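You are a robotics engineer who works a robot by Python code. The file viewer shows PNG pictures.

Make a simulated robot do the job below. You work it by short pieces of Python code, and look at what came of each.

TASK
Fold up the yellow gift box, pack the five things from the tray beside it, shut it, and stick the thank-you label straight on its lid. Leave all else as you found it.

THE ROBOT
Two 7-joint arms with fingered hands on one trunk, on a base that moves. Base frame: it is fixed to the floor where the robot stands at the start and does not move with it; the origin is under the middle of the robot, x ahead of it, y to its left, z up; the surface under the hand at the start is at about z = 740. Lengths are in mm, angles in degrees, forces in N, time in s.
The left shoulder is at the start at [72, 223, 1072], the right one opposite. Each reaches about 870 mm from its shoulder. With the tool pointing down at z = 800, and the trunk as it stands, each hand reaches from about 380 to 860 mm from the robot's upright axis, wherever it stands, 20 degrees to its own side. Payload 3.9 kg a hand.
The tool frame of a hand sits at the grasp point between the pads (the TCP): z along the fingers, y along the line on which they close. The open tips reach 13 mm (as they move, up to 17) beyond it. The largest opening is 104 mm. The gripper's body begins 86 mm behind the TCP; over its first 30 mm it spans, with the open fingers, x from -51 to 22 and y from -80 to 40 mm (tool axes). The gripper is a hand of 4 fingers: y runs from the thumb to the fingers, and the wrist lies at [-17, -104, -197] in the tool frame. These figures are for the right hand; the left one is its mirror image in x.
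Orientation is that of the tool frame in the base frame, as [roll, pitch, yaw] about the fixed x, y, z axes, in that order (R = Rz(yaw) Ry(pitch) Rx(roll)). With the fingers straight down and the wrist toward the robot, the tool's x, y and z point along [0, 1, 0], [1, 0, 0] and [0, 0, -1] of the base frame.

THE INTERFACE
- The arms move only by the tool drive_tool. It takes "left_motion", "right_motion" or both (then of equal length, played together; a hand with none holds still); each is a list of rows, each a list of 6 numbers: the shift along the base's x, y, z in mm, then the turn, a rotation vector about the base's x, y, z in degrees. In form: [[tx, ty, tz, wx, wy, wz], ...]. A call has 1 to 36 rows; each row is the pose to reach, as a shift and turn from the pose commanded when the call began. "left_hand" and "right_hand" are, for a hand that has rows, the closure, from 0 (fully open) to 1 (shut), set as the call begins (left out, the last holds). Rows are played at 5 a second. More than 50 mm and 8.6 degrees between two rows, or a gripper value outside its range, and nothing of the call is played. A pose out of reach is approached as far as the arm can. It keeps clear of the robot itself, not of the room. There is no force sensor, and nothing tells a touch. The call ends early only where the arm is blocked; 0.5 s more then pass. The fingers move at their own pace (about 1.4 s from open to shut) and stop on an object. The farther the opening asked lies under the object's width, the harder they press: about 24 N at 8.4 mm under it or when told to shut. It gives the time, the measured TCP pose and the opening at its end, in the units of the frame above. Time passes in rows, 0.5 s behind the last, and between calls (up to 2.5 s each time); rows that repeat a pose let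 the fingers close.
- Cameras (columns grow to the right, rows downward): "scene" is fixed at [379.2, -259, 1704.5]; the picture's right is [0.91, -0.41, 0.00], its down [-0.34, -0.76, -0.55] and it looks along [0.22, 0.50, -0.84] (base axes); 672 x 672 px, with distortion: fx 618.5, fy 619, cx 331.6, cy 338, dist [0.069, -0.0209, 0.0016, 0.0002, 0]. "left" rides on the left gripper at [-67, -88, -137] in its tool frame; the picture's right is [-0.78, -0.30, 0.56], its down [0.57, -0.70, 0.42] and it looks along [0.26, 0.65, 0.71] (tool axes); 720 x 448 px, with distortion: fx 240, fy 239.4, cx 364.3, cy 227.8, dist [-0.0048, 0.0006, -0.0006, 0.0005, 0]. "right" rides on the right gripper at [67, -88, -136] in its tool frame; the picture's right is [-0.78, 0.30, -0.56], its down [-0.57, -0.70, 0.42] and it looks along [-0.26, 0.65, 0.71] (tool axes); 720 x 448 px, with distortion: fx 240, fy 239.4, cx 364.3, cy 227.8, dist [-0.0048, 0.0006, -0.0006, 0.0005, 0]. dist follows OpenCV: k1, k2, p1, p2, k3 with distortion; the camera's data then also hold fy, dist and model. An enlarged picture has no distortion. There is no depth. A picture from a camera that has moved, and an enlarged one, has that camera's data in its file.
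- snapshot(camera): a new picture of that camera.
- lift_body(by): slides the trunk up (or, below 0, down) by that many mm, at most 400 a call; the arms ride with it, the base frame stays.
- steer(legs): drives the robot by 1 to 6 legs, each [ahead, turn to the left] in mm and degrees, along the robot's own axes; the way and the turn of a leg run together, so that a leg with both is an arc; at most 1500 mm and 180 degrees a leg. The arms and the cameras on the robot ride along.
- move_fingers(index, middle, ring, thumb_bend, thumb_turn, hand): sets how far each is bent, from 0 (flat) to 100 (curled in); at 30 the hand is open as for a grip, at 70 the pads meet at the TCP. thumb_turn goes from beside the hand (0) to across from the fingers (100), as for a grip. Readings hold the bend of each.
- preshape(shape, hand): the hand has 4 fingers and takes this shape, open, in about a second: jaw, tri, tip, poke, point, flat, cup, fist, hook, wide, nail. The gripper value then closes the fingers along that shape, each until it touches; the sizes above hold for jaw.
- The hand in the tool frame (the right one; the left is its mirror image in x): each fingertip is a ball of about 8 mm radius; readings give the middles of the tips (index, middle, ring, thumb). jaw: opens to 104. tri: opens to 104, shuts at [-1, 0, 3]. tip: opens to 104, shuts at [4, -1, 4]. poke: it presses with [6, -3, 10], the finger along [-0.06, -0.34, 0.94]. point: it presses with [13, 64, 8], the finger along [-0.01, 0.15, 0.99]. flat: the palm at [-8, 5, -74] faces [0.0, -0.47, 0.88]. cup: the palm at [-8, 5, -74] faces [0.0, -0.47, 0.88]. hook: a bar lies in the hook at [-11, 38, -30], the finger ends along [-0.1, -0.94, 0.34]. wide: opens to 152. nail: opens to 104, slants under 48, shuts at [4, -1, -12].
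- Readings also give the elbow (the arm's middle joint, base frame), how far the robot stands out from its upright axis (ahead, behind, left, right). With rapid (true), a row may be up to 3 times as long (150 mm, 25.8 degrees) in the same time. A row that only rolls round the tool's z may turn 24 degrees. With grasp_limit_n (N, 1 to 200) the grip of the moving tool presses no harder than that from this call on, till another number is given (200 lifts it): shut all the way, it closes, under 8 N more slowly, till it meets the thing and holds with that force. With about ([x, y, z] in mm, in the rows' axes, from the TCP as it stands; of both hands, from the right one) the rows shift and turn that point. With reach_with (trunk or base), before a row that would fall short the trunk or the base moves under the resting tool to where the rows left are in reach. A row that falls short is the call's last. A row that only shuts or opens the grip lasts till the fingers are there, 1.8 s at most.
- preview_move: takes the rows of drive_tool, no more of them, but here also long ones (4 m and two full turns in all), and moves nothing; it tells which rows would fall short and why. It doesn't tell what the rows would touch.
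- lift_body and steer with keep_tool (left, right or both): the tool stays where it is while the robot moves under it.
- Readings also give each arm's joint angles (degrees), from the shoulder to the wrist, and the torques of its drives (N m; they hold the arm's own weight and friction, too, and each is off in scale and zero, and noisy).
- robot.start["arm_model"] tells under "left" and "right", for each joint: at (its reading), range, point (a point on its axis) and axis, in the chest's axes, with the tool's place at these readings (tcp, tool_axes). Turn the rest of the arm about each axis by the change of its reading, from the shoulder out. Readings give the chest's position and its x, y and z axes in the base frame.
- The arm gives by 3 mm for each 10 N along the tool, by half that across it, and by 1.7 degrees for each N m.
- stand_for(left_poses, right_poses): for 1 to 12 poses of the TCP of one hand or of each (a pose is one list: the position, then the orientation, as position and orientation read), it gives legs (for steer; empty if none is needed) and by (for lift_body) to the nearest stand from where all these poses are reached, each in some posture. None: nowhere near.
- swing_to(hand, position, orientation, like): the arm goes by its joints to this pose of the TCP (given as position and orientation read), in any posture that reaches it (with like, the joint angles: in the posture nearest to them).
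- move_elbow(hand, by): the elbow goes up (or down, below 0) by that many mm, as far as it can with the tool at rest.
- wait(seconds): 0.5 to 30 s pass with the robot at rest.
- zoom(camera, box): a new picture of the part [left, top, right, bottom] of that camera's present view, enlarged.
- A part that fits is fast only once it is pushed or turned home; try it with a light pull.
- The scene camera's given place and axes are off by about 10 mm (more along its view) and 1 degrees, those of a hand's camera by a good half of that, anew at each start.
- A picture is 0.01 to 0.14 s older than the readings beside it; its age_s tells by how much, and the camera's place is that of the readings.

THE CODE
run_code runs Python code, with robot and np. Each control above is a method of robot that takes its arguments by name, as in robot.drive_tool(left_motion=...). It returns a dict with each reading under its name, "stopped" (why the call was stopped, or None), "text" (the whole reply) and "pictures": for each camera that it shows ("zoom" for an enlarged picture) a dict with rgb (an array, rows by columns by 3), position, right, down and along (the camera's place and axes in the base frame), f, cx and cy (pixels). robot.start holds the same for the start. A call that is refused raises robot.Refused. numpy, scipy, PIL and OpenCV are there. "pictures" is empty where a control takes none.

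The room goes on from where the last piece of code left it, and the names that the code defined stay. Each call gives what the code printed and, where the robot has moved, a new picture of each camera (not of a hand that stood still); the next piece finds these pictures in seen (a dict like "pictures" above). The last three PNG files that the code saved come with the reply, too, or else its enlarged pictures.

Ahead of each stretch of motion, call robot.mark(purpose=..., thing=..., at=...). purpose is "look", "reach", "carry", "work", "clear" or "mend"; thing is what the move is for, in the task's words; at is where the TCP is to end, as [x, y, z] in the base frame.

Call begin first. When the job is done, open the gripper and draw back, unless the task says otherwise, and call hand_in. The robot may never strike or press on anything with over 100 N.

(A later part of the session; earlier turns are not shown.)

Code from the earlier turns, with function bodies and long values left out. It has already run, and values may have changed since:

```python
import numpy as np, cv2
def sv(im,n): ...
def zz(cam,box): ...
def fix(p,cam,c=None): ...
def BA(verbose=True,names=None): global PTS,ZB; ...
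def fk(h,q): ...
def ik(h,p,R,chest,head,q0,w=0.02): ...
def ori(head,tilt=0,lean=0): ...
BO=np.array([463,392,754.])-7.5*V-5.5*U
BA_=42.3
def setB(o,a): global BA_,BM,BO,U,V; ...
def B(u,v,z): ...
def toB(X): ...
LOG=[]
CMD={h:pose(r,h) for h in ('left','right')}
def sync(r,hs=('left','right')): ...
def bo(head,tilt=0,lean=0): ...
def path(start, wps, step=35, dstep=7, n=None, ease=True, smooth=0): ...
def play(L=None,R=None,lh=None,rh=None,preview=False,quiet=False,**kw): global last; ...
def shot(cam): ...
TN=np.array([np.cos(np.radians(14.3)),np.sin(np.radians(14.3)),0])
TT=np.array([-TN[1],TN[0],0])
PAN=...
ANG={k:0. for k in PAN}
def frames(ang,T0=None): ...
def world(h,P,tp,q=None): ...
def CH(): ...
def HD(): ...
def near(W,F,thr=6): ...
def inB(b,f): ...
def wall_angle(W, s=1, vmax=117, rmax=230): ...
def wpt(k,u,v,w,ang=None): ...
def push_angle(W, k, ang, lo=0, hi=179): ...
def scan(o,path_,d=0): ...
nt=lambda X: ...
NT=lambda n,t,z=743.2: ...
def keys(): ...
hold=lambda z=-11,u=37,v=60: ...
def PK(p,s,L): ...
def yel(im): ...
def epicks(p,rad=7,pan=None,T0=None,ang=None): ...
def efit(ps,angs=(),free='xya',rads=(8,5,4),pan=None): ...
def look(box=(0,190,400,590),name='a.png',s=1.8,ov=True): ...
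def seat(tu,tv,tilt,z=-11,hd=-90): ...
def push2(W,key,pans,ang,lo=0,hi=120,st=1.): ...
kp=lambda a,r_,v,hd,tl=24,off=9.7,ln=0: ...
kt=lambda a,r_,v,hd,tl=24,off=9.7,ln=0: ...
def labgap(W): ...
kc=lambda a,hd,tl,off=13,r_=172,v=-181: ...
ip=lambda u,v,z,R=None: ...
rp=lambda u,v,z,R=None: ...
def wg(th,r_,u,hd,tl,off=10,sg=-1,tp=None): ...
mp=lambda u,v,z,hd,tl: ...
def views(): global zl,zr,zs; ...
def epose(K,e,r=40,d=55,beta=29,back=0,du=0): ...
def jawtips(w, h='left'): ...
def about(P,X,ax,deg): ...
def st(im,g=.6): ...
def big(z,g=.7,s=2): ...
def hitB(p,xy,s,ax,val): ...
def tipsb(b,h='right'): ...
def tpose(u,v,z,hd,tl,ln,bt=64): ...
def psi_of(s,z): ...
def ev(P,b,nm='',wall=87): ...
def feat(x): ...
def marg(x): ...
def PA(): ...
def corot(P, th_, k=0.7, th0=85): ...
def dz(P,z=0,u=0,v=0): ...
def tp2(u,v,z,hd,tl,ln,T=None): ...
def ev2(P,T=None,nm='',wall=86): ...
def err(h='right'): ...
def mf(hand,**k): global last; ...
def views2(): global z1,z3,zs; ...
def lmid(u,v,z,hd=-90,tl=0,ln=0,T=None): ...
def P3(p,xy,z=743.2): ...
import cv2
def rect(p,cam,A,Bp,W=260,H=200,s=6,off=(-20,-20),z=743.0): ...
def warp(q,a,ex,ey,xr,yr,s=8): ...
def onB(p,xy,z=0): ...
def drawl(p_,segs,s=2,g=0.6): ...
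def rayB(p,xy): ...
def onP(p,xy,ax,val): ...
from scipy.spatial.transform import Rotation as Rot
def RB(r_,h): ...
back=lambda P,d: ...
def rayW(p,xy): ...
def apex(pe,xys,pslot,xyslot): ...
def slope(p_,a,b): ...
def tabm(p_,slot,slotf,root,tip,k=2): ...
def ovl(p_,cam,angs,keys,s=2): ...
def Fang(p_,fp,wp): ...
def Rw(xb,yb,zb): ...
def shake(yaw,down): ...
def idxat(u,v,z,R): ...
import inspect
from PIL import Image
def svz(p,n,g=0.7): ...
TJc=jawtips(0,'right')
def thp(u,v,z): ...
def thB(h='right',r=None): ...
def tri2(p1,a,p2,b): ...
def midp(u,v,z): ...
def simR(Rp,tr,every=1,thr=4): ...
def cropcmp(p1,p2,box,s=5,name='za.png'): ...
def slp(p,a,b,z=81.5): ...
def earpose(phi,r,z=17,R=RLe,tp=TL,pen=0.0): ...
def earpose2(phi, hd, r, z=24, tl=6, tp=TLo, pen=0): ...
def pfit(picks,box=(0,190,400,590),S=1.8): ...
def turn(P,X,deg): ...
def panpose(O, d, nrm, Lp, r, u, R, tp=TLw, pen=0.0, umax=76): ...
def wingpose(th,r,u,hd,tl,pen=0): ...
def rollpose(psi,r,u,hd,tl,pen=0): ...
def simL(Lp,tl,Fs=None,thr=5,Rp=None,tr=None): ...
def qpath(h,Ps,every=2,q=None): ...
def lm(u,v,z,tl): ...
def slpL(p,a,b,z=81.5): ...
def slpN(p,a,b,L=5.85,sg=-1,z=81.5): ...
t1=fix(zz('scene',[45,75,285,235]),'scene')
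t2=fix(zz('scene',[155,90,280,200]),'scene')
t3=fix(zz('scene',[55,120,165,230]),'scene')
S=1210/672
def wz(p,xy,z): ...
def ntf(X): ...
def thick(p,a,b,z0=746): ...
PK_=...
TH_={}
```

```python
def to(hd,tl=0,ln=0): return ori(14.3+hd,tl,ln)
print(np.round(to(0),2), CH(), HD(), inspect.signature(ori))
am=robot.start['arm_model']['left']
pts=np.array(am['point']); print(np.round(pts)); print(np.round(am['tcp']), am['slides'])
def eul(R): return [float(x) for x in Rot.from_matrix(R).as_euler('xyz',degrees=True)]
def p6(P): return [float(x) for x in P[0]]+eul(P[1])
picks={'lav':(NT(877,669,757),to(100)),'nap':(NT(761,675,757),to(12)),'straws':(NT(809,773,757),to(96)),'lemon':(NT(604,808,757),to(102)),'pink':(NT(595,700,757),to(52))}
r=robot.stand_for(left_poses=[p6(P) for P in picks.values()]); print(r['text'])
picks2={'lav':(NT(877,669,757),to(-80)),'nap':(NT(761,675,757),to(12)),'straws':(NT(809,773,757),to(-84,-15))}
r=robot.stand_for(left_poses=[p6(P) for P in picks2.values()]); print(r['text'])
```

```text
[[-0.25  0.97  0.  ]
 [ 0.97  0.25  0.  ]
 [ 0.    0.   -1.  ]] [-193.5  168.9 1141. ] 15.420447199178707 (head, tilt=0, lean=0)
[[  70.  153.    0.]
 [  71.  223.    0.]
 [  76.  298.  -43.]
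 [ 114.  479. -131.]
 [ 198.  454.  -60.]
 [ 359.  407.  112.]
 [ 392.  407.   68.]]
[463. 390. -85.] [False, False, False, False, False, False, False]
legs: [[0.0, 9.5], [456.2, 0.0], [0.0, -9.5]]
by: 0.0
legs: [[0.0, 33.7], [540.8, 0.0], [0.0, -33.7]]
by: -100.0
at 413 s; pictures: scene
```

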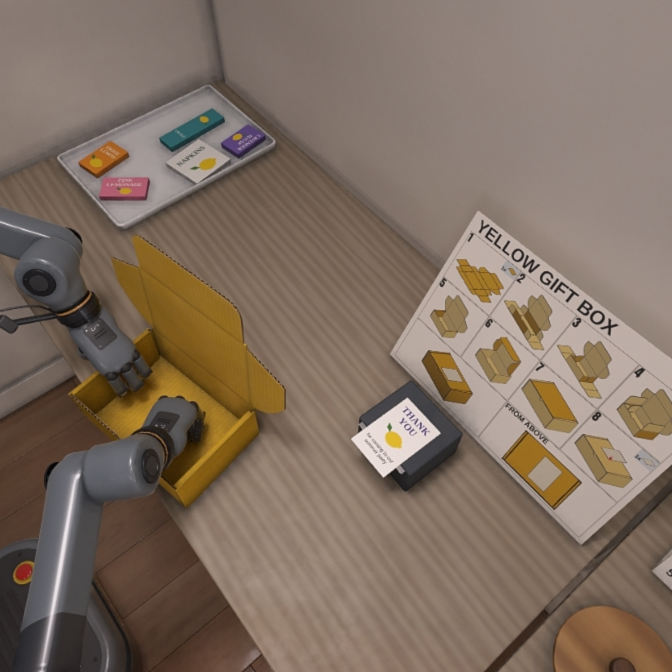

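```python
rng=np.random.default_rng(0)
def ikbest(h,P,chest,head,seeds=None):
    seeds=seeds or [[30,20,-30,80,0,-60,30],[50,20,-40,50,-40,-70,80],[30,40,-20,90,70,-60,-50],[60,30,-60,60,0,-50,90]]
    best=None
    for s in seeds:
        q=np.array(s,float)
        for _ in range(3):
            q,e=ik(h,P[0],P[1],chest,head,q)
            if e<0.3: break
        if best is None or e<best[1]-0.2: best=(q,e)
        if e<0.3: break
    return best
import time; t0_=time.time()
picks['lav10']=(NT(877,669,757),to(10))
for n0,t0,h,cz in [(165,215,0,1141),(165,215,0,1060),(165,215,-12,1060),(190,215,-12,1060),(210,215,0,1060),(210,215,-12,1100)]:
    c=NT(n0,t0,cz); s=f'{n0,t0,h,cz}: '
    for k,P in picks.items():
        q,e=ikbest('left',P,c,14.3+h); s+=f'{k} e{e:.0f} q4={q[3]:.0f} q6={q[5]:.0f} | '
    print(s)
print(time.time()-t0_)
```

```text
(165, 215, 0, 1141): lav e21 q4=21 q6=-72 | nap e0 q4=89 q6=-62 | straws e0 q4=28 q6=-78 | lemon e0 q4=86 q6=-96 | pink e0 q4=114 q6=-78 | lav10 e0 q4=55 q6=-53 | 
(165, 215, 0, 1060): lav e4 q4=21 q6=-80 | nap e0 q4=97 q6=-75 | straws e0 q4=43 q6=-91 | lemon e0 q4=93 q6=-105 | pink e0 q4=122 q6=-92 | lav10 e0 q4=65 q6=-65 | 
(165, 215, -12, 1060): lav e0 q4=41 q6=-98 | nap e0 q4=103 q6=-77 | straws e0 q4=57 q6=-96 | lemon e0 q4=98 q6=-104 | pink e0 q4=128 q6=-91 | lav10 e0 q4=76 q6=-68 | 
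(190, 215, -12, 1060): lav e0 q4=53 q6=-102 | nap e0 q4=108 q6=-79 | straws e0 q4=66 q6=-98 | lemon e0 q4=103 q6=-104 | pink e0 q4=132 q6=-90 | lav10 e0 q4=83 q6=-71 | 
(210, 215, 0, 1060): lav e0 q4=44 q6=-100 | nap e0 q4=106 q6=-78 | straws e0 q4=61 q6=-98 | lemon e0 q4=101 q6=-105 | pink e0 q4=130 q6=-91 | lav10 e0 q4=79 q6=-70 | 
(210, 215, -12, 1100): lav e0 q4=57 q6=-101 | nap e0 q4=109 q6=-73 | straws e0 q4=68 q6=-95 | lemon e0 q4=103 q6=-99 | pink e0 q4=130 q6=-82 | lav10 e0 q4=85 q6=-66 | 
6.994414567947388
at 413 s; pictures: none, as the robot has not moved
```

```python
yr=fix(zz('scene',[235,397,265,427]),'scene'); svz(yr,'za.png',0.55)
yf=fix(zz('scene',[160,472,190,502]),'scene'); svz(yf,'zb.png',0.55)
yg=fix(zz('scene',[58,378,88,408]),'scene'); svz(yg,'zc.png',0.55)
```

```text
at 413 s; pictures: za.png, zb.png, zc.png
```

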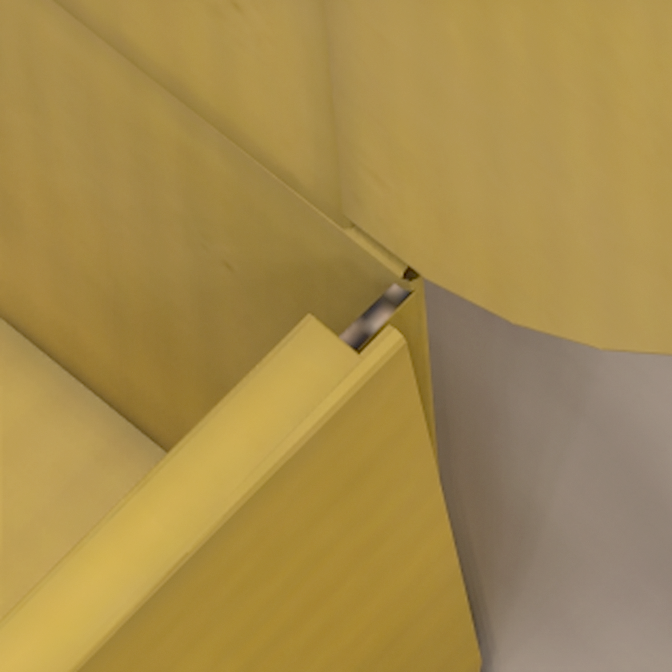

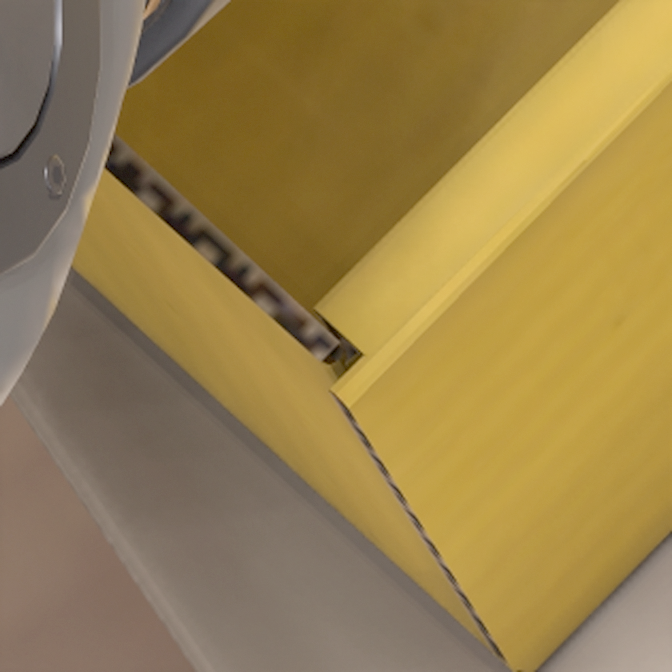

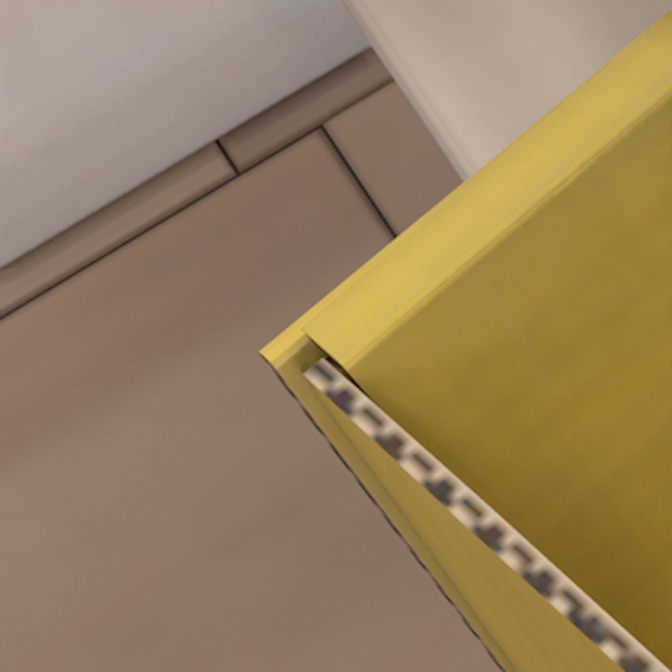

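```python
print(slpN(yr,(314,316),(361,352),L=6.3,sg=1),slpN(yg,(341,364),(303,330)))
Lq=CMD['left']; Rq=CMD['right']
Lg=(B(-7,116,30),bo(-90,-3,0))
robot.mark(purpose='reach',thing='left wall of the gift box',at=[float(x) for x in Lg[0]])
Rpark=(NT(270,-30,950),to(30,10))
prk=path(Rq,[dz(Rq,40),dz(Rq,115,-5,-5),Rpark],step=36,smooth=1)
print(len(prk)); simR(prk,TJc,every=2)
def boxmove(P,n,t,h):
    d=14.3+h-BA_; Q=Rot.from_euler('z',d,degrees=True).as_matrix(); return (NT(n,t,743.2)+Q@(P[0]-BO),Q@P[1])
Lsl=path(Lg,[boxmove(Lg,392,291,-4)],step=20,dstep=4)
print(len(Lsl)); qpath('left',[Lg]+Lsl,every=4); qpath('right',prk,every=4)
```

```text
(np.float64(0.1), np.float64(-2.25)) (np.float64(0.1), np.float64(-1.75))
11
0 gap (66.0, 'midP', 'idxP')  R {}
2 gap (78.9, 'midP', 'idxM')  R {}
4 gap (115.3, 'midP', 'idxM')  R {}
6 gap (174.2, 'idxP', 'idxM')  R {}
8 gap (238.8, 'idxP', 'idxM')  R {}
10 gap (278.8, 'idxP', 'idxM')  R {}
q {'left': array([ 63.85,  55.17, -83.33,  88.07, -76.06,  44.23, 133.48]), 'right': array([   9.21,   -3.95,   17.22,  142.  ,   27.89, -113.  ,  -25.34])}
9
0 [ 60.  56. -81.  89. -73.  41. 130.] 0.0
4 [ 56.  59. -77.  84. -65.  48. 112.] 0.0
8 [ 54.  61. -74.  75. -59.  59.  93.] 0.0
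9 [ 54.  61. -74.  74. -58.  60.  92.] 0.0
0 [ 16.  43. -43. 116.  29. -53.  20.] 0.0
4 [ 17.  52. -31. 132.  40. -65.  23.] 0.0
8 [  11.  -21.   12.  142.    8. -113.  -38.] 14.2
10 [   9.   -4.   17.  142.   28. -113.  -25.] 40.7
at 413 s; pictures: none, as the robot has not moved
```

```python
Rpark=(NT(335,-30,915),to(35,15))
prk=path(Rq,[dz(Rq,40),dz(Rq,112,0,-5),Rpark],step=36,smooth=1)
qpath('right',prk,every=4); print(len(prk))
play(L=path(Lq,[Lg],n=3)+[Lg]*(len(prk)-3),R=prk,lh=1.0,grasp_limit_n=16)
```

```text
0 [ 16.  43. -43. 116.  29. -53.  20.] 0.0
4 [ 17.  52. -31. 130.  41. -62.  21.] 0.0
8 [-12.  63.   2. 139.  59. -52.   7.] 0.0
9 [-15.  62.   6. 140.  62. -51.   4.] 0.0
10
t=415.4 stopped=None base=[-190.6, 167.3, 15.5] chest=[-193.0, 168.8, 1141.0]
 left B[ -7.77 116.59  30.1 ] w=2.5 bend=[69.0, 70.0, 69.0, 68.0, 100.0] q=[60, 57, -81, 89, -73, 41, 130] elbow=[-12.7, 643.7, 1086.8]
 right B[ -94.73 -183.69  173.1 ] w=0.0 bend=[71.0, 71.0, 71.0, 74.0, 100.0] q=[-17, 68, 6, 140, 63, -47, 6] elbow=[-27.0, -293.0, 1038.0]
   left err [-0.77  0.59  0.1 ] [-0.   -0.1  -0.22] tips [[-14.8, 108.7, 25.5], [2.9, 107.9, 26.8], [22.5, 108.5, 28.7], [-7.6, 128.8, 27.2]]
   right err [-0.6   0.43  1.3 ] [0.14 0.17 0.2 ] tips [[-93.3, -176.3, 169.2], [-86.7, -191.2, 170.6], [-79.2, -209.7, 174.1], [-95.1, -186.0, 172.2]]
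at 415 s; pictures: scene, right, left
```

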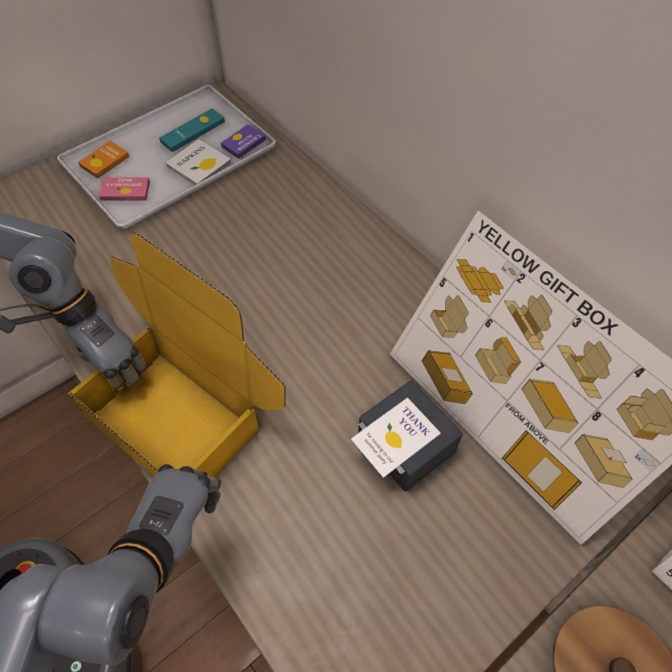

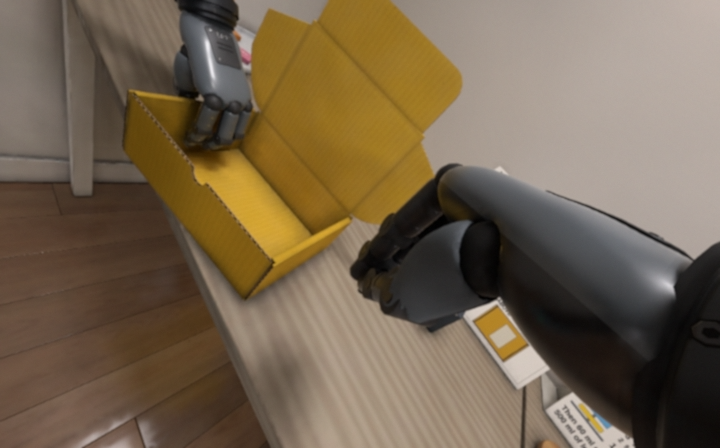

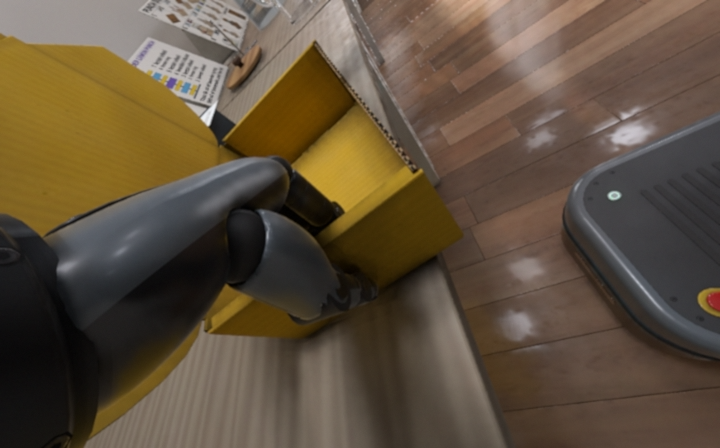

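```python
robot.mark(purpose='carry',thing='gift box: slide it fully onto the table, near the tray',at=[float(x) for x in boxmove(Lg,615,295,-4)[0]])
play(L=Lsl)
setB(NT(392,291,743.2),14.3-4)
look()
```

```text
t=417.7 stopped=None base=[-190.6, 167.3, 15.5] chest=[-193.2, 169.0, 1141.0]
 left B[ 51.59 234.5   30.7 ] w=2.1 bend=[68.0, 70.0, 70.0, 68.0, 100.0] q=[54, 60, -73, 73, -58, 60, 91] elbow=[-42.0, 657.9, 1080.0]
 right B[ -94.41 -184.18  172.7 ] w=0.0 bend=[71.0, 71.0, 71.0, 74.0, 100.0] q=[-17, 68, 6, 139, 63, -47, 6] elbow=[-26.0, -297.8, 1034.3]
   left err [-0.68  2.58  0.7 ] [-0.23  0.27 -0.1 ] tips [[42.2, 228.4, 25.1], [59.5, 223.2, 27.4], [78.8, 219.6, 30.5], [55.0, 246.2, 27.8]]
   right err [-0.28 -0.06  0.9 ] [-0.07  0.41  0.2 ] tips [[-93.0, -176.8, 168.8], [-86.4, -191.7, 170.2], [-78.9, -210.2, 173.8], [-94.8, -186.5, 171.8]]
at 418 s; pictures: scene, left, a.png
```

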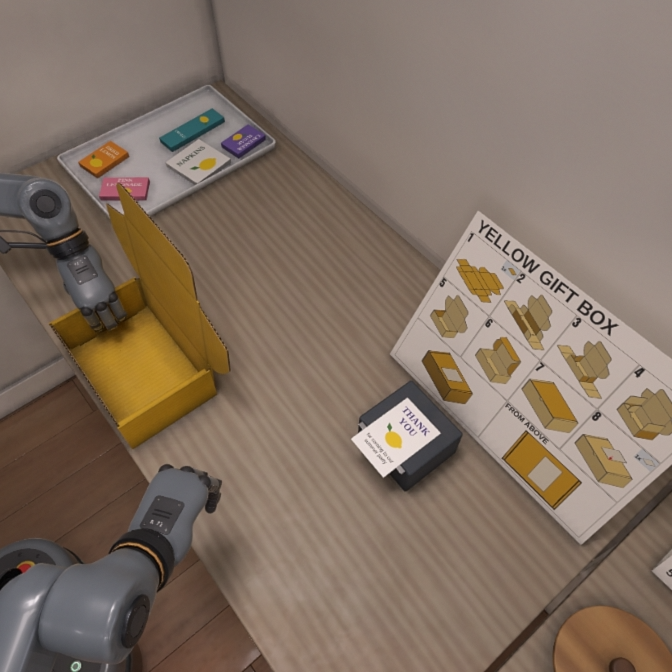

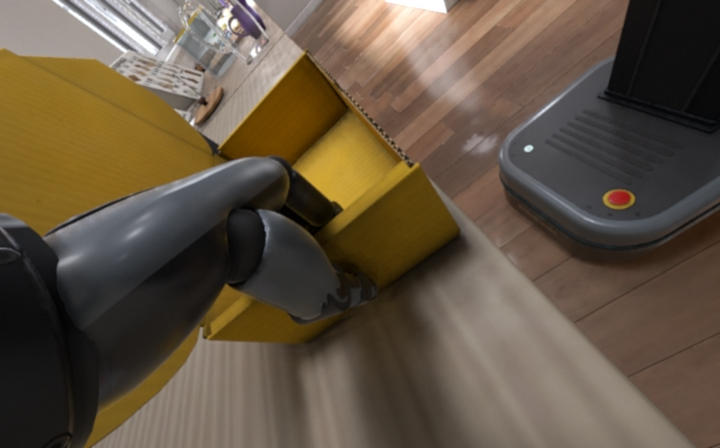

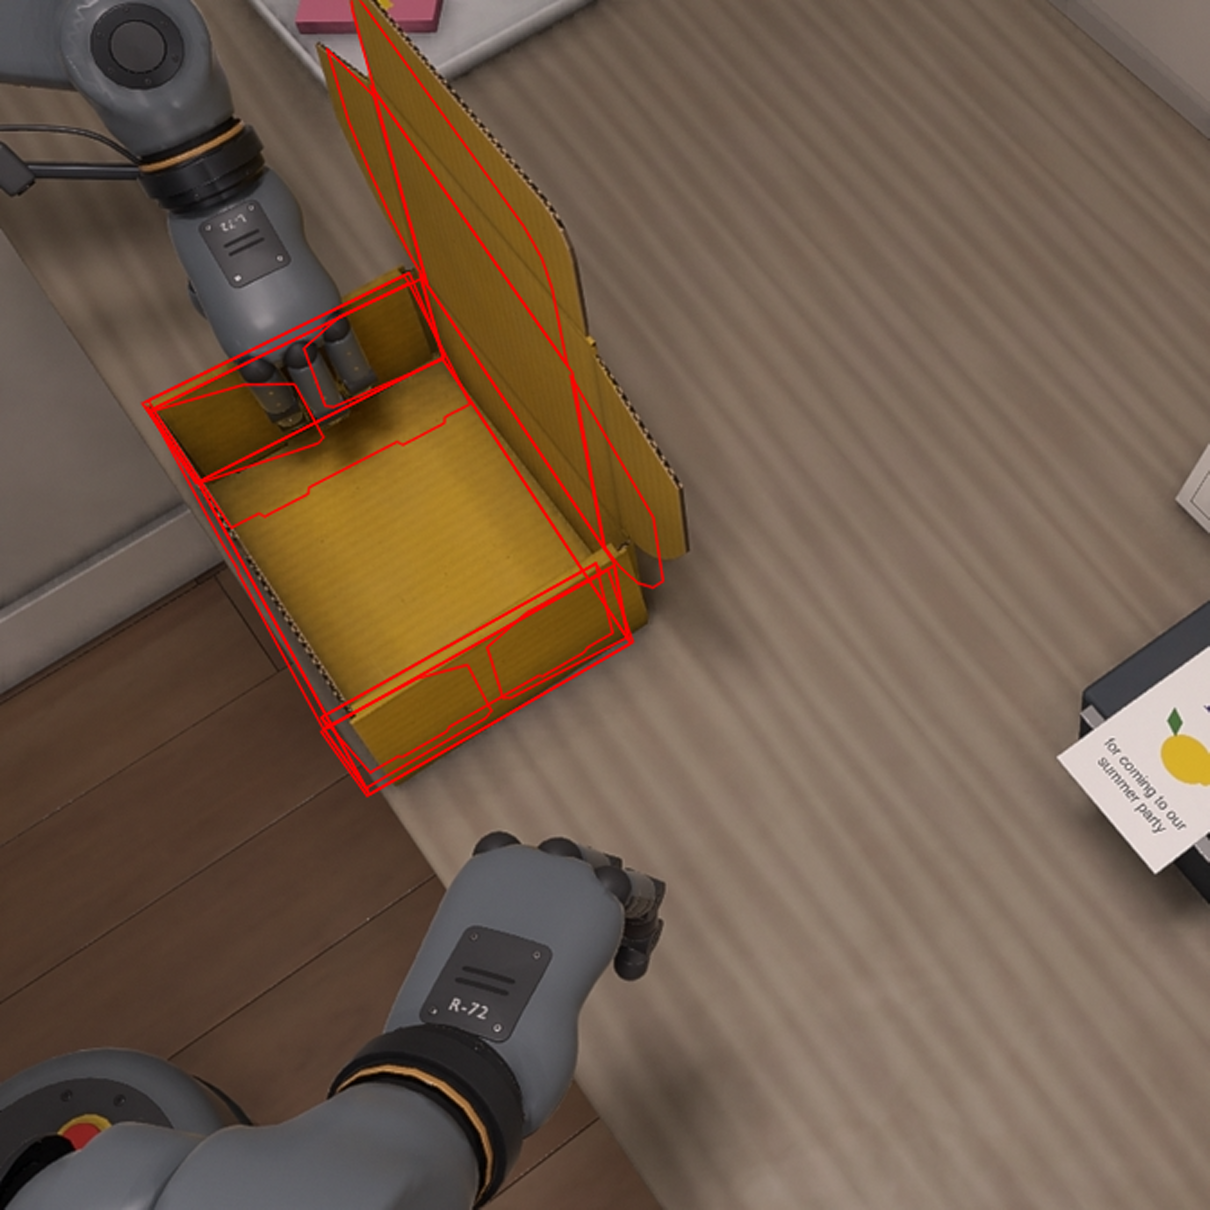

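```python
r=robot.steer(legs=[[215,0]]); last=r; LOG.append(r); print(r['stopped'],r['time_s'],r['robot x, y, heading'],r['chest position'])
sync(r)
print(ntf(np.array(r['chest position'])),ntf(np.array(r['left_position'])),r['left_position'],ntf(np.array(r['right_position'])))
```

```text
None 419.7 [11.5, 227.1, 15.3] [13.8, 227.2, 1141.8]
[ 69.49 216.75] [608.12 412.06] [487.5, 549.5, 772.5] [549.22 -27.51]
at 420 s; pictures: scene, right, left
```

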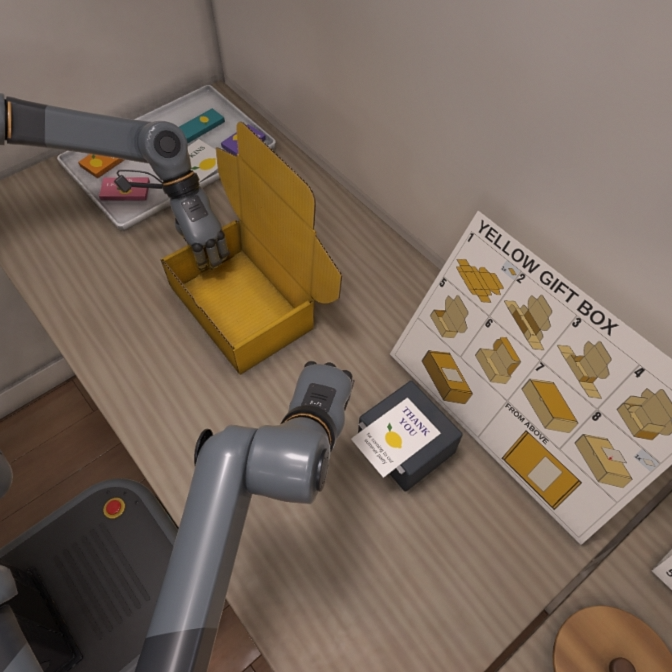

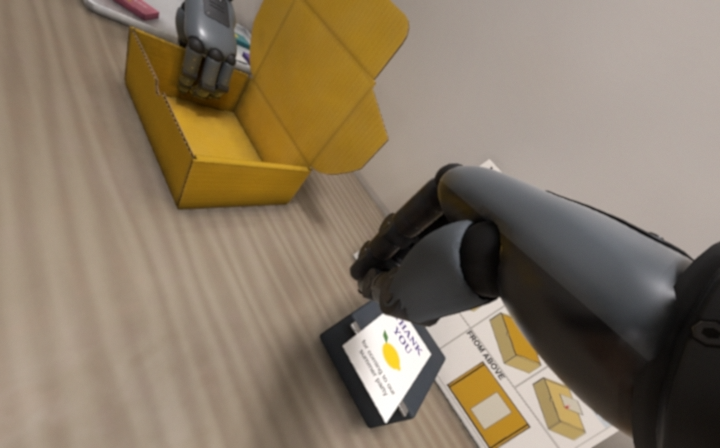

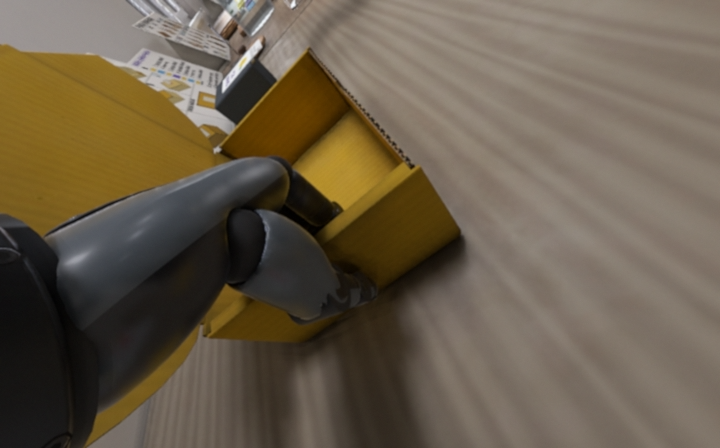

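```python
robot.mark(purpose='reach',thing='the five things on the tray: stand nearer',at=[float(x) for x in last['left_position']])
r=robot.steer(legs=[[118,-12]],keep_tool='left'); last=r; LOG.append(r); print(r['stopped'],r['time_s'],r['robot x, y, heading'],r['chest position'],r['left_joint angles'])
sync(r)
print(ntf(np.array(r['chest position'])),ntf(np.array(r['left_position'])),r['left_position'],ntf(np.array(r['right_position'])),r['stands out'])
LB=(100,60,420,400)
setB(NT(613,295,743.2),14.3); ANG.update(sL=89.3,pL=91,iL=88,eLF=92,eLB=90,F=90)
look(box=LB)
```

```text
None 423.2 [129.0, 244.1, 3.2] [127.1, 244.8, 1142.5] [29.4, 97.2, -69.4, 110.5, -48.7, 40.0, 86.1]
[183.63 205.82] [605.14 413.34] [484.3, 550.0, 772.7] [ 603.29 -130.76] [525.0, 241.0, 575.0, 570.0]
at 423 s; pictures: scene, right, a.png
```

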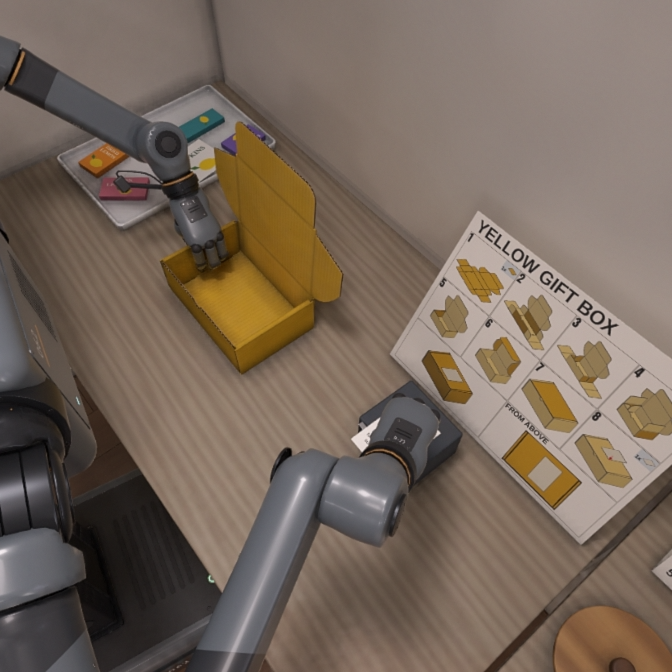

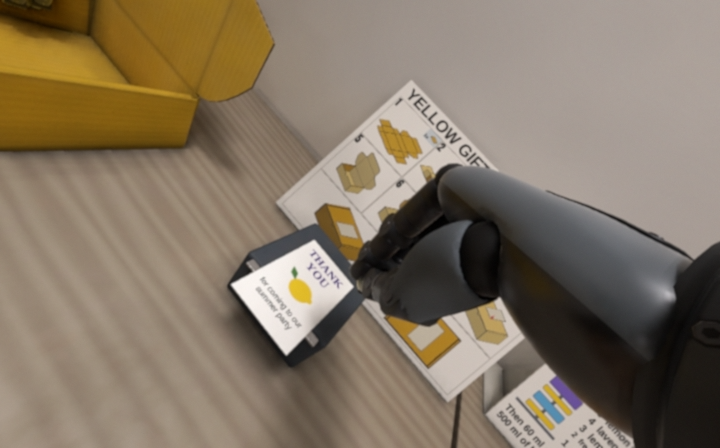

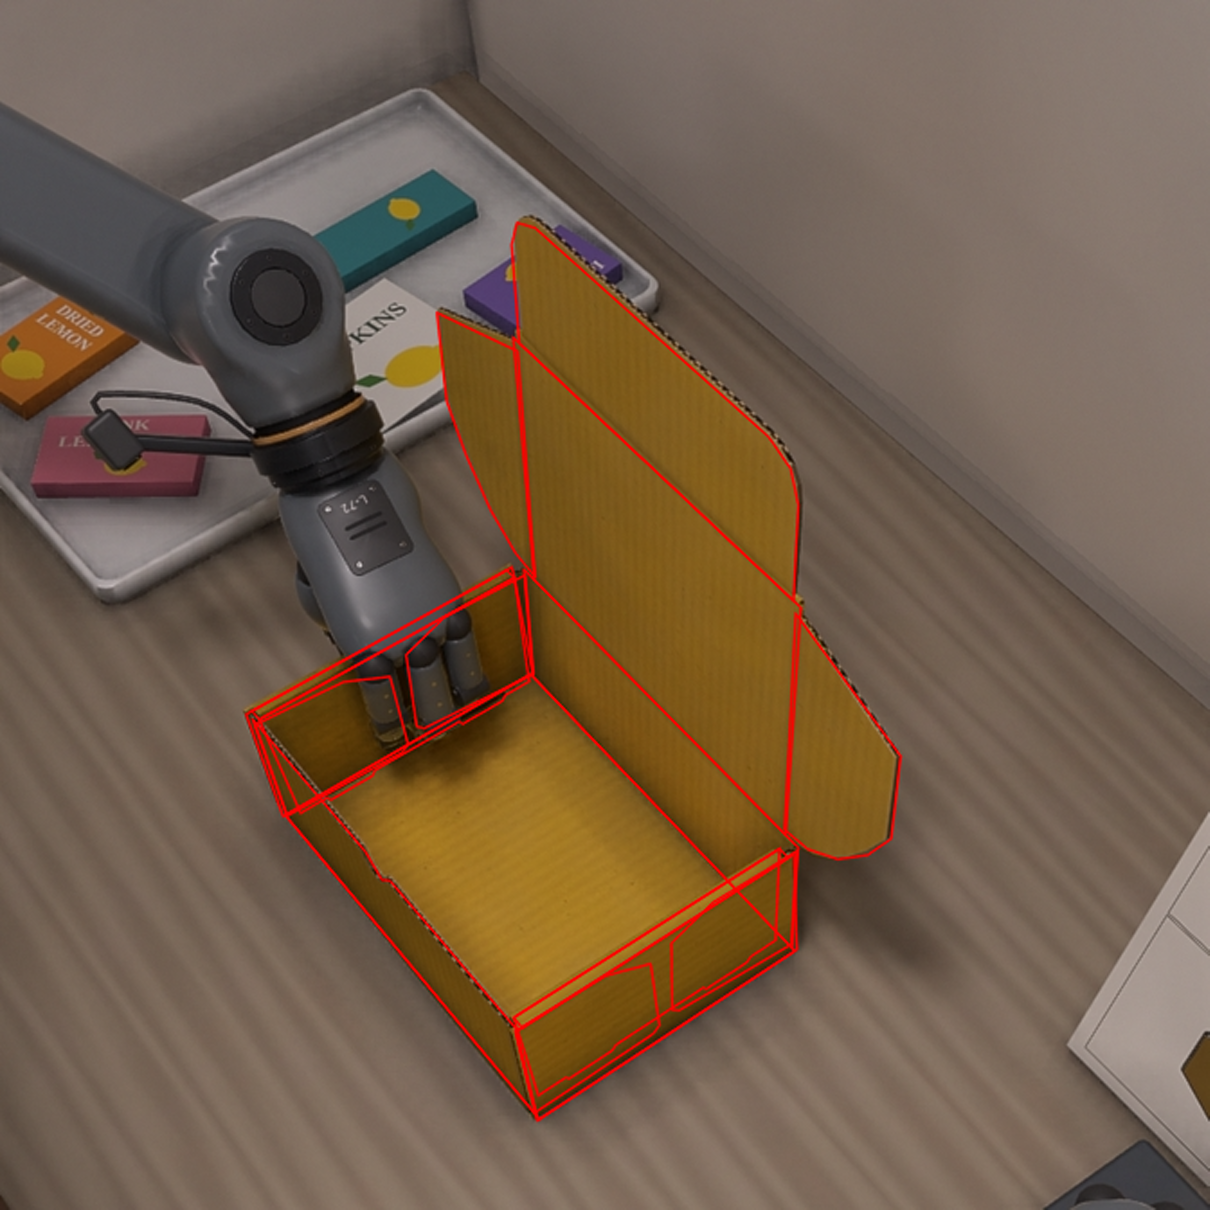

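```python
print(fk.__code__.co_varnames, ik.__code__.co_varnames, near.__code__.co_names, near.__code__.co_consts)
o=fk('left',np.array(last['left_joint angles'])); print(type(o),[np.shape(x) for x in o])
def fkw(h,q):
    o=fk(h,np.array(q,float)); Q=Rot.from_euler('z',HD(),degrees=True).as_matrix()
    return (CH()+Q@o[0],Q@o[1])
P=fkw('left',last['left_joint angles']); print(P[0],last['left_position'])
def room(W):
    X,r_,N=W; n=X@TN; t=X@TT
    i=np.argmax(t+r_); j=np.argmax(n+r_); k=np.argmin(X[:,2]-r_)
    return f'wallL {915-(t+r_)[i]:.0f}({N[i]}) wallB {940-(n+r_)[j]:.0f}({N[j]}) low {(X[:,2]-r_)[k]-741:.0f}({N[k]})'
def chk(h,Ps,tp,q=None,every=1,thr=25,F=None,skip=('table',)):
    q=np.array(last[h+'_joint angles'] if q is None else q,float); F=F or frames(ANG)
    for i,P in enumerate(Ps):
        q,e=ik(h,P[0],P[1],CH(),HD(),q)
        if i%every==0 or i==len(Ps)-1:
            W=world(h,P,tp,q); nr=near(W,F,thr); nr={k:v for k,v in nr.items() if k.split('/')[0] not in skip}
            s=sorted(nr.items(),key=lambda x:x[1])[:4]
            print(i,np.round(q).astype(int).tolist(),f'e{e:.0f}',room(W),s)
    return q
T71=jawtips(71,'left')
for k,P in picks.items():
    q,e=ikbest('left',P,CH(),HD()); print(k,end=' '); chk('left',[P],T71,q,thr=60)
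```

```text
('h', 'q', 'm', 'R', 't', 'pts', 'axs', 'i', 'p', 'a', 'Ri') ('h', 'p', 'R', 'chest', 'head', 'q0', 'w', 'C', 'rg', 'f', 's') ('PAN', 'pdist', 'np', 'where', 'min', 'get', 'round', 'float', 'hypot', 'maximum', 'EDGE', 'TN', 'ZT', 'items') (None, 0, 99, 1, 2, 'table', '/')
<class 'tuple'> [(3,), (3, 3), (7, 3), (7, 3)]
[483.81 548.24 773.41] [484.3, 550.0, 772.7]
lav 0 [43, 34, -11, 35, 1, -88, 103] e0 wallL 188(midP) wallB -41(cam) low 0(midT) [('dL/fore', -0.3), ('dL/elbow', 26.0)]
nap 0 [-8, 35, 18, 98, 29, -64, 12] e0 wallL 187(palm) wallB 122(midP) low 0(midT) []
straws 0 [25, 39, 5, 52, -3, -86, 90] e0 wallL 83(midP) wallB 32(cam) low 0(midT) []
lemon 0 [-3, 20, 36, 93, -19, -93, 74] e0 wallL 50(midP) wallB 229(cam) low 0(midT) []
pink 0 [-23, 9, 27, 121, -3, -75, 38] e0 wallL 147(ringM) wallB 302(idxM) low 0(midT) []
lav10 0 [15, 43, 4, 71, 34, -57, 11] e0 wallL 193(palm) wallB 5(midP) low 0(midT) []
at 423 s; pictures: none, as the robot has not moved
```

```python
print(last['text'])
sc=shot('scene'); sv(cv2.resize(sc['rgb'],None,fx=1.8,fy=1.8,interpolation=cv2.INTER_CUBIC),'a.png')
lc=shot('left'); sv(cv2.resize(lc['rgb'],None,fx=1.6,fy=1.6,interpolation=cv2.INTER_CUBIC),'b.png')
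print(TH_); print(picks)
print(BO,BA_,ANG)
```

```text
time_s: 423.2
left_position: [484.3, 550.0, 772.7]
left_orientation: [-177.1, 0.2, 10.1]
left_width: 2.4
left_shape: wide
left_bend: [69.0, 70.0, 70.0, 68.0, 100.0]
left_fingertips: [[-6.7, 8.2, 4.3], [11.2, 7.1, 3.2], [29.7, 6.3, 0.4], [0.5, -12.0, 3.2]]
left_joint angles: [29.4, 97.2, -69.4, 110.5, -48.7, 40.0, 86.1]
left_joint torques: [8.59, 10.11, 7.37, 0.76, 0.91, -0.09, 0.1]
left_elbow: [225.6, 760.1, 1167.3]
right_position: [616.9, 22.3, 913.6]
right_orientation: [165.2, -0.1, 127.1]
right_width: 0.0
right_shape: jaw
right_bend: [71.0, 71.0, 71.0, 74.0, 100.0]
right_fingertips: [[6.2, 3.1, 4.9], [-10.1, 3.6, 3.5], [-30.0, 4.1, -0.1], [-2.0, -1.5, 0.5]]
right_joint angles: [-16.9, 67.4, 5.4, 139.5, 62.6, -46.8, 6.4]
right_joint torques: [6.62, 7.85, 8.06, 4.18, -0.9, 0.82, 0.14]
right_elbow: [194.6, -243.4, 1033.2]
trunk travel left (down, up): [-595.0, 345.0]
robot x, y, heading: [129.0, 244.1, 3.2]
stands out: [525.0, 241.0, 575.0, 570.0]
chest position: [127.1, 244.8, 1142.5]
chest axes: [[0.9983, 0.0576, 0.0], [-0.0576, 0.9983, -0.0001], [0.0, 0.0002, 1.0]]
{'straws': {'c': array([808.64, 772.91]), 'ang': np.float64(5.463952498011079), 'L': np.float64(149.522064826802), 'W': np.float64(43.75526242551566), 'C': array([[731.28, 787.32],
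       [881.27, 802.  ],
       [884.86, 758.06],
       [737.17, 744.26]]), 'z': 760.5}, 'lav': {'c': array([876.87, 669.11]), 'ang': np.float64(9.916842498362636), 'L': np.float64(84.56839201553916), 'W': np.float64(54.87733491230642), 'C': array([[830.23, 688.7 ],
       [913.79, 703.53],
       [923.26, 649.26],
       [840.21, 634.96]]), 'z': 760.5}, 'nap': {'c': array([761.2 , 675.31]), 'ang': np.float64(12.095328660079803), 'L': np.float64(100.33058927872683), 'W': np.float64(99.21758137280564), 'C': array([[702.06, 712.88],
       [800.2 , 734.9 ],
       [820.3 , 636.75],
       [722.23, 616.73]]), 'z': 756.5}, 'lemon': {'c': array([604.54, 808.14]), 'ang': np.float64(12.81033959913909), 'L': np.float64(89.60069397277482), 'W': np.float64(57.35731190656699), 'C': array([[554.77, 826.17],
       [642.18, 846.17],
       [654.27, 789.98],
       [566.94, 770.25]]), 'z': 760}, 'pink': {'c': array([595.36, 700.31]), 'ang': np.float64(-37.72447775571061), 'L': np.float64(94.38037013311137), 'W': np.float64(55.85006738832613), 'C': array([[575.1 , 751.43],
       [649.67, 693.45],
       [615.69, 649.42],
       [540.97, 706.93]]), 'z': 759}}
{'lav': (array([684.58, 864.89, 757.  ]), array([[-0.91, -0.41,  0.  ],
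       [-0.41,  0.91,  0.  ],
       [ 0.  ,  0.  , -1.  ]])), 'nap': (array([570.7 , 842.05, 757.  ]), array([[-0.44,  0.9 ,  0.  ],
       [ 0.9 ,  0.44,  0.  ],
       [ 0.  ,  0.  , -1.  ]])), 'straws': (array([593.  , 948.87, 757.  ]), array([[-0.94, -0.35,  0.  ],
       [-0.35,  0.94,  0.  ],
       [ 0.  ,  0.  , -1.  ]])), 'lemon': (array([385.71, 932.15, 757.  ]), array([[-0.9 , -0.44,  0.  ],
       [-0.44,  0.9 ,  0.  ],
       [ 0.  ,  0.  , -1.  ]])), 'pink': (array([403.67, 825.28, 757.  ]), array([[-0.92,  0.4 ,  0.  ],
       [ 0.4 ,  0.92,  0.  ],
       [ 0.  ,  0.  , -1.  ]])), 'lav10': (array([684.58, 864.89, 757.  ]), array([[-0.41,  0.91,  0.  ],
       [ 0.91,  0.41,  0.  ],
       [ 0.  ,  0.  , -1.  ]]))}
[521.14 437.27 743.2 ] 14.3 {'base': 0.0, 'F': 90, 'K': 85.5, 'lid': 0, 'tuck': 0.0, 'eLF': 92, 'eRF': 90, 'eLB': 90, 'eRB': 90, 'dL': 0, 'dR': 0, 'sL': 89.3, 'pL': 91, 'iL': 88, 'sR': 89.3, 'pR': 90, 'iR': 89}
at 423 s; pictures: a.png, b.png
```

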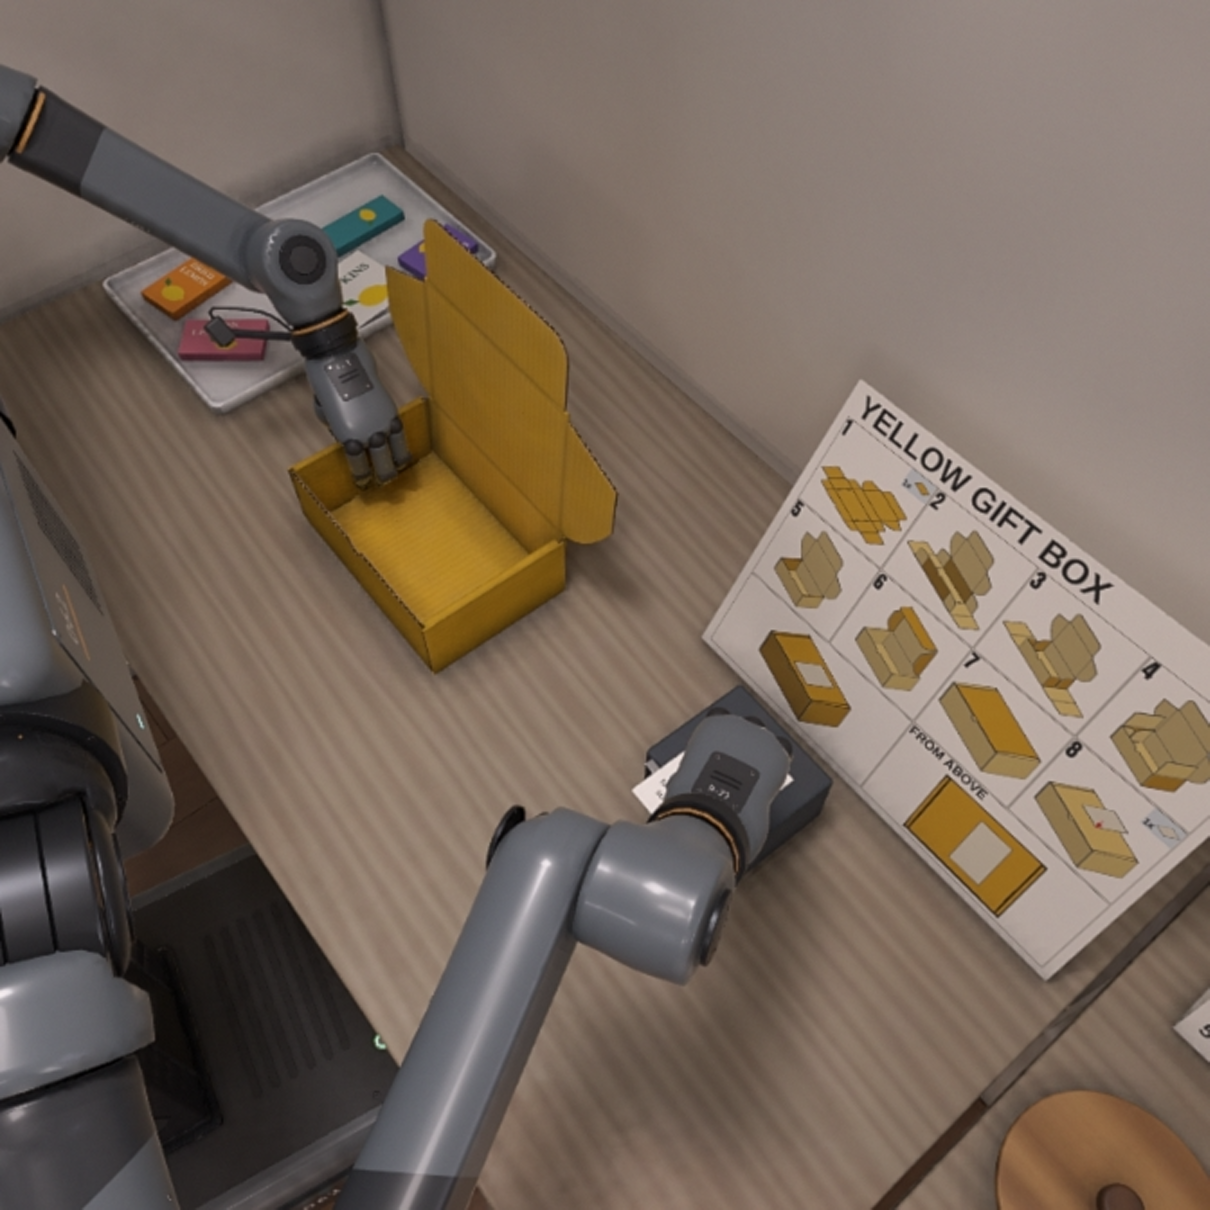

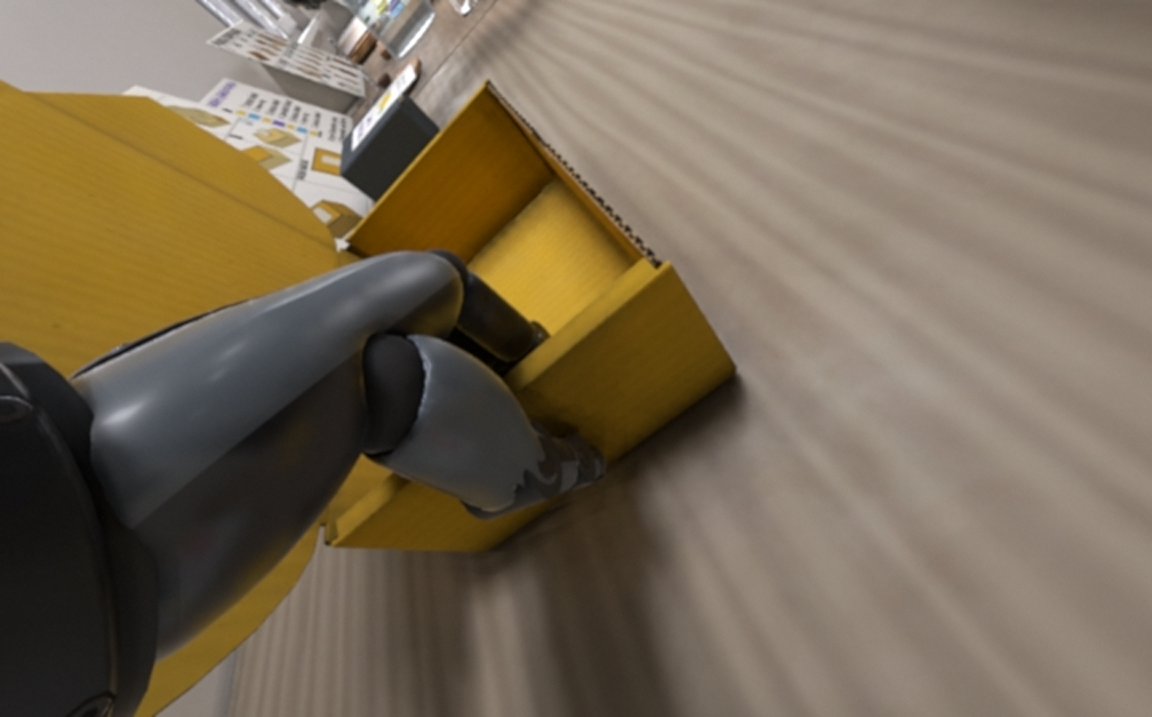

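```python
am=robot.start['arm_model']['left']
print([j['range'] for j in am['joints']] if 'joints' in am else am)
q0=np.array(last['left_joint angles'])
def lavP(hd,tl=0,ln=0,da=0,z=757): 
    a=np.radians(9.9); return (NT(876.9+da*np.cos(a),669.1+da*np.sin(a),z),to(hd,tl,ln))
tp=jawtips(75)
for hd in (-80,):
  for tl in (0,-8,-15):
    for ln in (0,-8,-15,8,15):
        P=lavP(hd,tl,ln,-12)
        for s in ([29,97,-69,110,-49,40,86],[30,20,-30,80,0,-60,30]):
            q=np.array(s,float)
            for _ in range(4): q,e=ik('left',P[0],P[1],CH(),HD(),q)
            W=world('left',P,tp,q)
            print(hd,tl,ln,np.round(q).astype(int).tolist(),round(e,1),room(W))
```

```text
{'at': [4.49, 59.82, 26.27, 132.83, 64.1, -100.04, 26.49], 'range': [[-66.0, 170.0], [-23.0, 147.0], [-147.0, 147.0], [2.0, 144.0], [-164.0, 164.0], [-115.0, 115.0], [-172.0, 172.0]], 'point': [[69.8, 153.4, 0.1], [71.4, 222.9, 0.2], [76.4, 297.9, -43.2], [114.1, 478.7, -131.2], [198.3, 453.8, -60.0], [359.1, 407.1, 111.7], [392.2, 407.0, 67.7]], 'axis': [[0.0, -0.9553, -0.2956], [0.9969, -0.0232, 0.075], [-0.0577, -0.8638, 0.5004], [0.4889, -0.4615, -0.7402], [-0.5991, 0.4392, -0.6695], [-0.3569, -0.895, -0.2678], [-0.6014, 0.0007, 0.7989]], 'slides': [False, False, False, False, False, False, False], 'tcp': [463.4, 390.1, -84.9], 'tool_axes': [[0.0006, 1.0, -0.0005], [1.0, -0.0006, -0.0005], [-0.0005, -0.0005, -1.0]]}
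-80 0 0 [57, 58, -145, 16, 33, 79, 51] 42.5 wallL 82(wrist) wallB 22(palm) low 1(midT)
-80 0 0 [49, 53, -20, 20, 91, -85, -104] 39.3 wallL 82(wrist) wallB 22(palm) low 1(midT)
-80 0 -8 [58, 58, -145, 15, 29, 83, 57] 63.1 wallL 76(wrist) wallB 10(palm) low -1(midT)
-80 0 -8 [50, 53, -23, 20, 91, -89, -99] 59.5 wallL 76(wrist) wallB 10(palm) low -1(midT)
-80 0 -15 [59, 57, -145, 15, 27, 86, 61] 81.6 wallL 72(wrist) wallB -14(wrist) low -4(ringT)
-80 0 -15 [51, 53, -24, 20, 91, -92, -95] 77.7 wallL 72(wrist) wallB -14(wrist) low -4(ringT)
-80 0 8 [56, 58, -145, 16, 38, 76, 45] 22.8 wallL 88(wrist) wallB 26(ringM) low -0(idxT)
-80 0 8 [48, 53, -17, 20, 91, -82, -110] 19.9 wallL 88(wrist) wallB 26(ringM) low -0(idxT)
-80 0 15 [55, 58, -145, 17, 42, 74, 38] 6.4 wallL 92(wrist) wallB 26(ringT) low -1(idxT)
-80 0 15 [46, 53, -13, 20, 91, -79, -115] 4.0 wallL 92(wrist) wallB 26(ringT) low -1(idxT)
-80 -8 0 [59, 57, -145, 14, 25, 76, 55] 32.1 wallL 111(j6) wallB 20(palm) low -6(midT)
-80 -8 0 [52, 53, -30, 21, 91, -82, -102] 28.1 wallL 115(wrist) wallB 20(palm) low -6(midT)
-80 -8 -8 [60, 57, -145, 14, 21, 80, 60] 54.3 wallL 109(wrist) wallB 4(wrist) low -7(midT)
-80 -8 -8 [53, 52, -32, 21, 91, -86, -97] 49.9 wallL 109(wrist) wallB 4(wrist) low -7(midT)
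-80 -8 -15 [60, 56, -145, 13, 19, 84, 63] 74.0 wallL 104(wrist) wallB -24(wrist) low -10(ringT)
-80 -8 -15 [54, 52, -34, 21, 91, -90, -94] 69.4 wallL 104(wrist) wallB -24(wrist) low -10(ringT)
-80 -8 8 [58, 57, -145, 15, 30, 72, 49] 10.7 wallL 107(j6) wallB 25(ringM) low -6(idxT)
-80 -8 8 [50, 53, -27, 20, 91, -78, -106] 7.1 wallL 121(wrist) wallB 25(ringM) low -6(idxT)
-80 -8 15 [46, 61, -77, 17, -29, 68, 51] 0.0 wallL 102(j6) wallB 25(ringT) low -7(idxT)
-80 -8 15 [35, 47, 9, 41, 65, -82, -103] 0.0 wallL 126(wrist) wallB 25(ringT) low -7(idxT)
-80 -15 0 [61, 56, -145, 13, 18, 74, 58] 24.2 wallL 125(j6) wallB 18(palm) low -11(midT)
-80 -15 0 [54, 52, -39, 21, 91, -80, -99] 19.4 wallL 145(wrist) wallB 18(palm) low -11(midT)
-80 -15 -8 [61, 55, -145, 13, 14, 78, 63] 47.3 wallL 130(j6) wallB -2(wrist) low -12(midT)
-80 -15 -8 [55, 52, -41, 21, 91, -84, -95] 42.3 wallL 139(wrist) wallB -2(wrist) low -12(midT)
-80 -15 -15 [62, 55, -145, 12, 12, 82, 66] 68.0 wallL 133(wrist) wallB -32(wrist) low -15(ringT)
-80 -15 -15 [56, 51, -42, 21, 91, -88, -92] 62.7 wallL 133(wrist) wallB -32(wrist) low -15(ringT)
-80 -15 8 [60, 56, -145, 14, 23, 69, 54] 1.5 wallL 121(j6) wallB 24(ringM) low -11(idxT)
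-80 -15 8 [46, 47, -4, 29, 62, -81, -100] 0.0 wallL 151(wrist) wallB 24(ringM) low -11(idxT)
-80 -15 15 [46, 67, -74, 30, -41, 59, 61] 0.0 wallL 118(j6) wallB 24(ringT) low -12(idxT)
-80 -15 15 [31, 47, 4, 51, 62, -79, -95] 0.0 wallL 156(wrist) wallB 24(ringT) low -12(idxT)
at 423 s; pictures: none, as the robot has not moved
```

```python
print(toB(CMD['left'][0]), err('left'))
```

```text
[ -7.86 118.34  29.5 ] (array([0., 0., 0.]), np.float64(0.0))
at 423 s; pictures: none, as the robot has not moved
```

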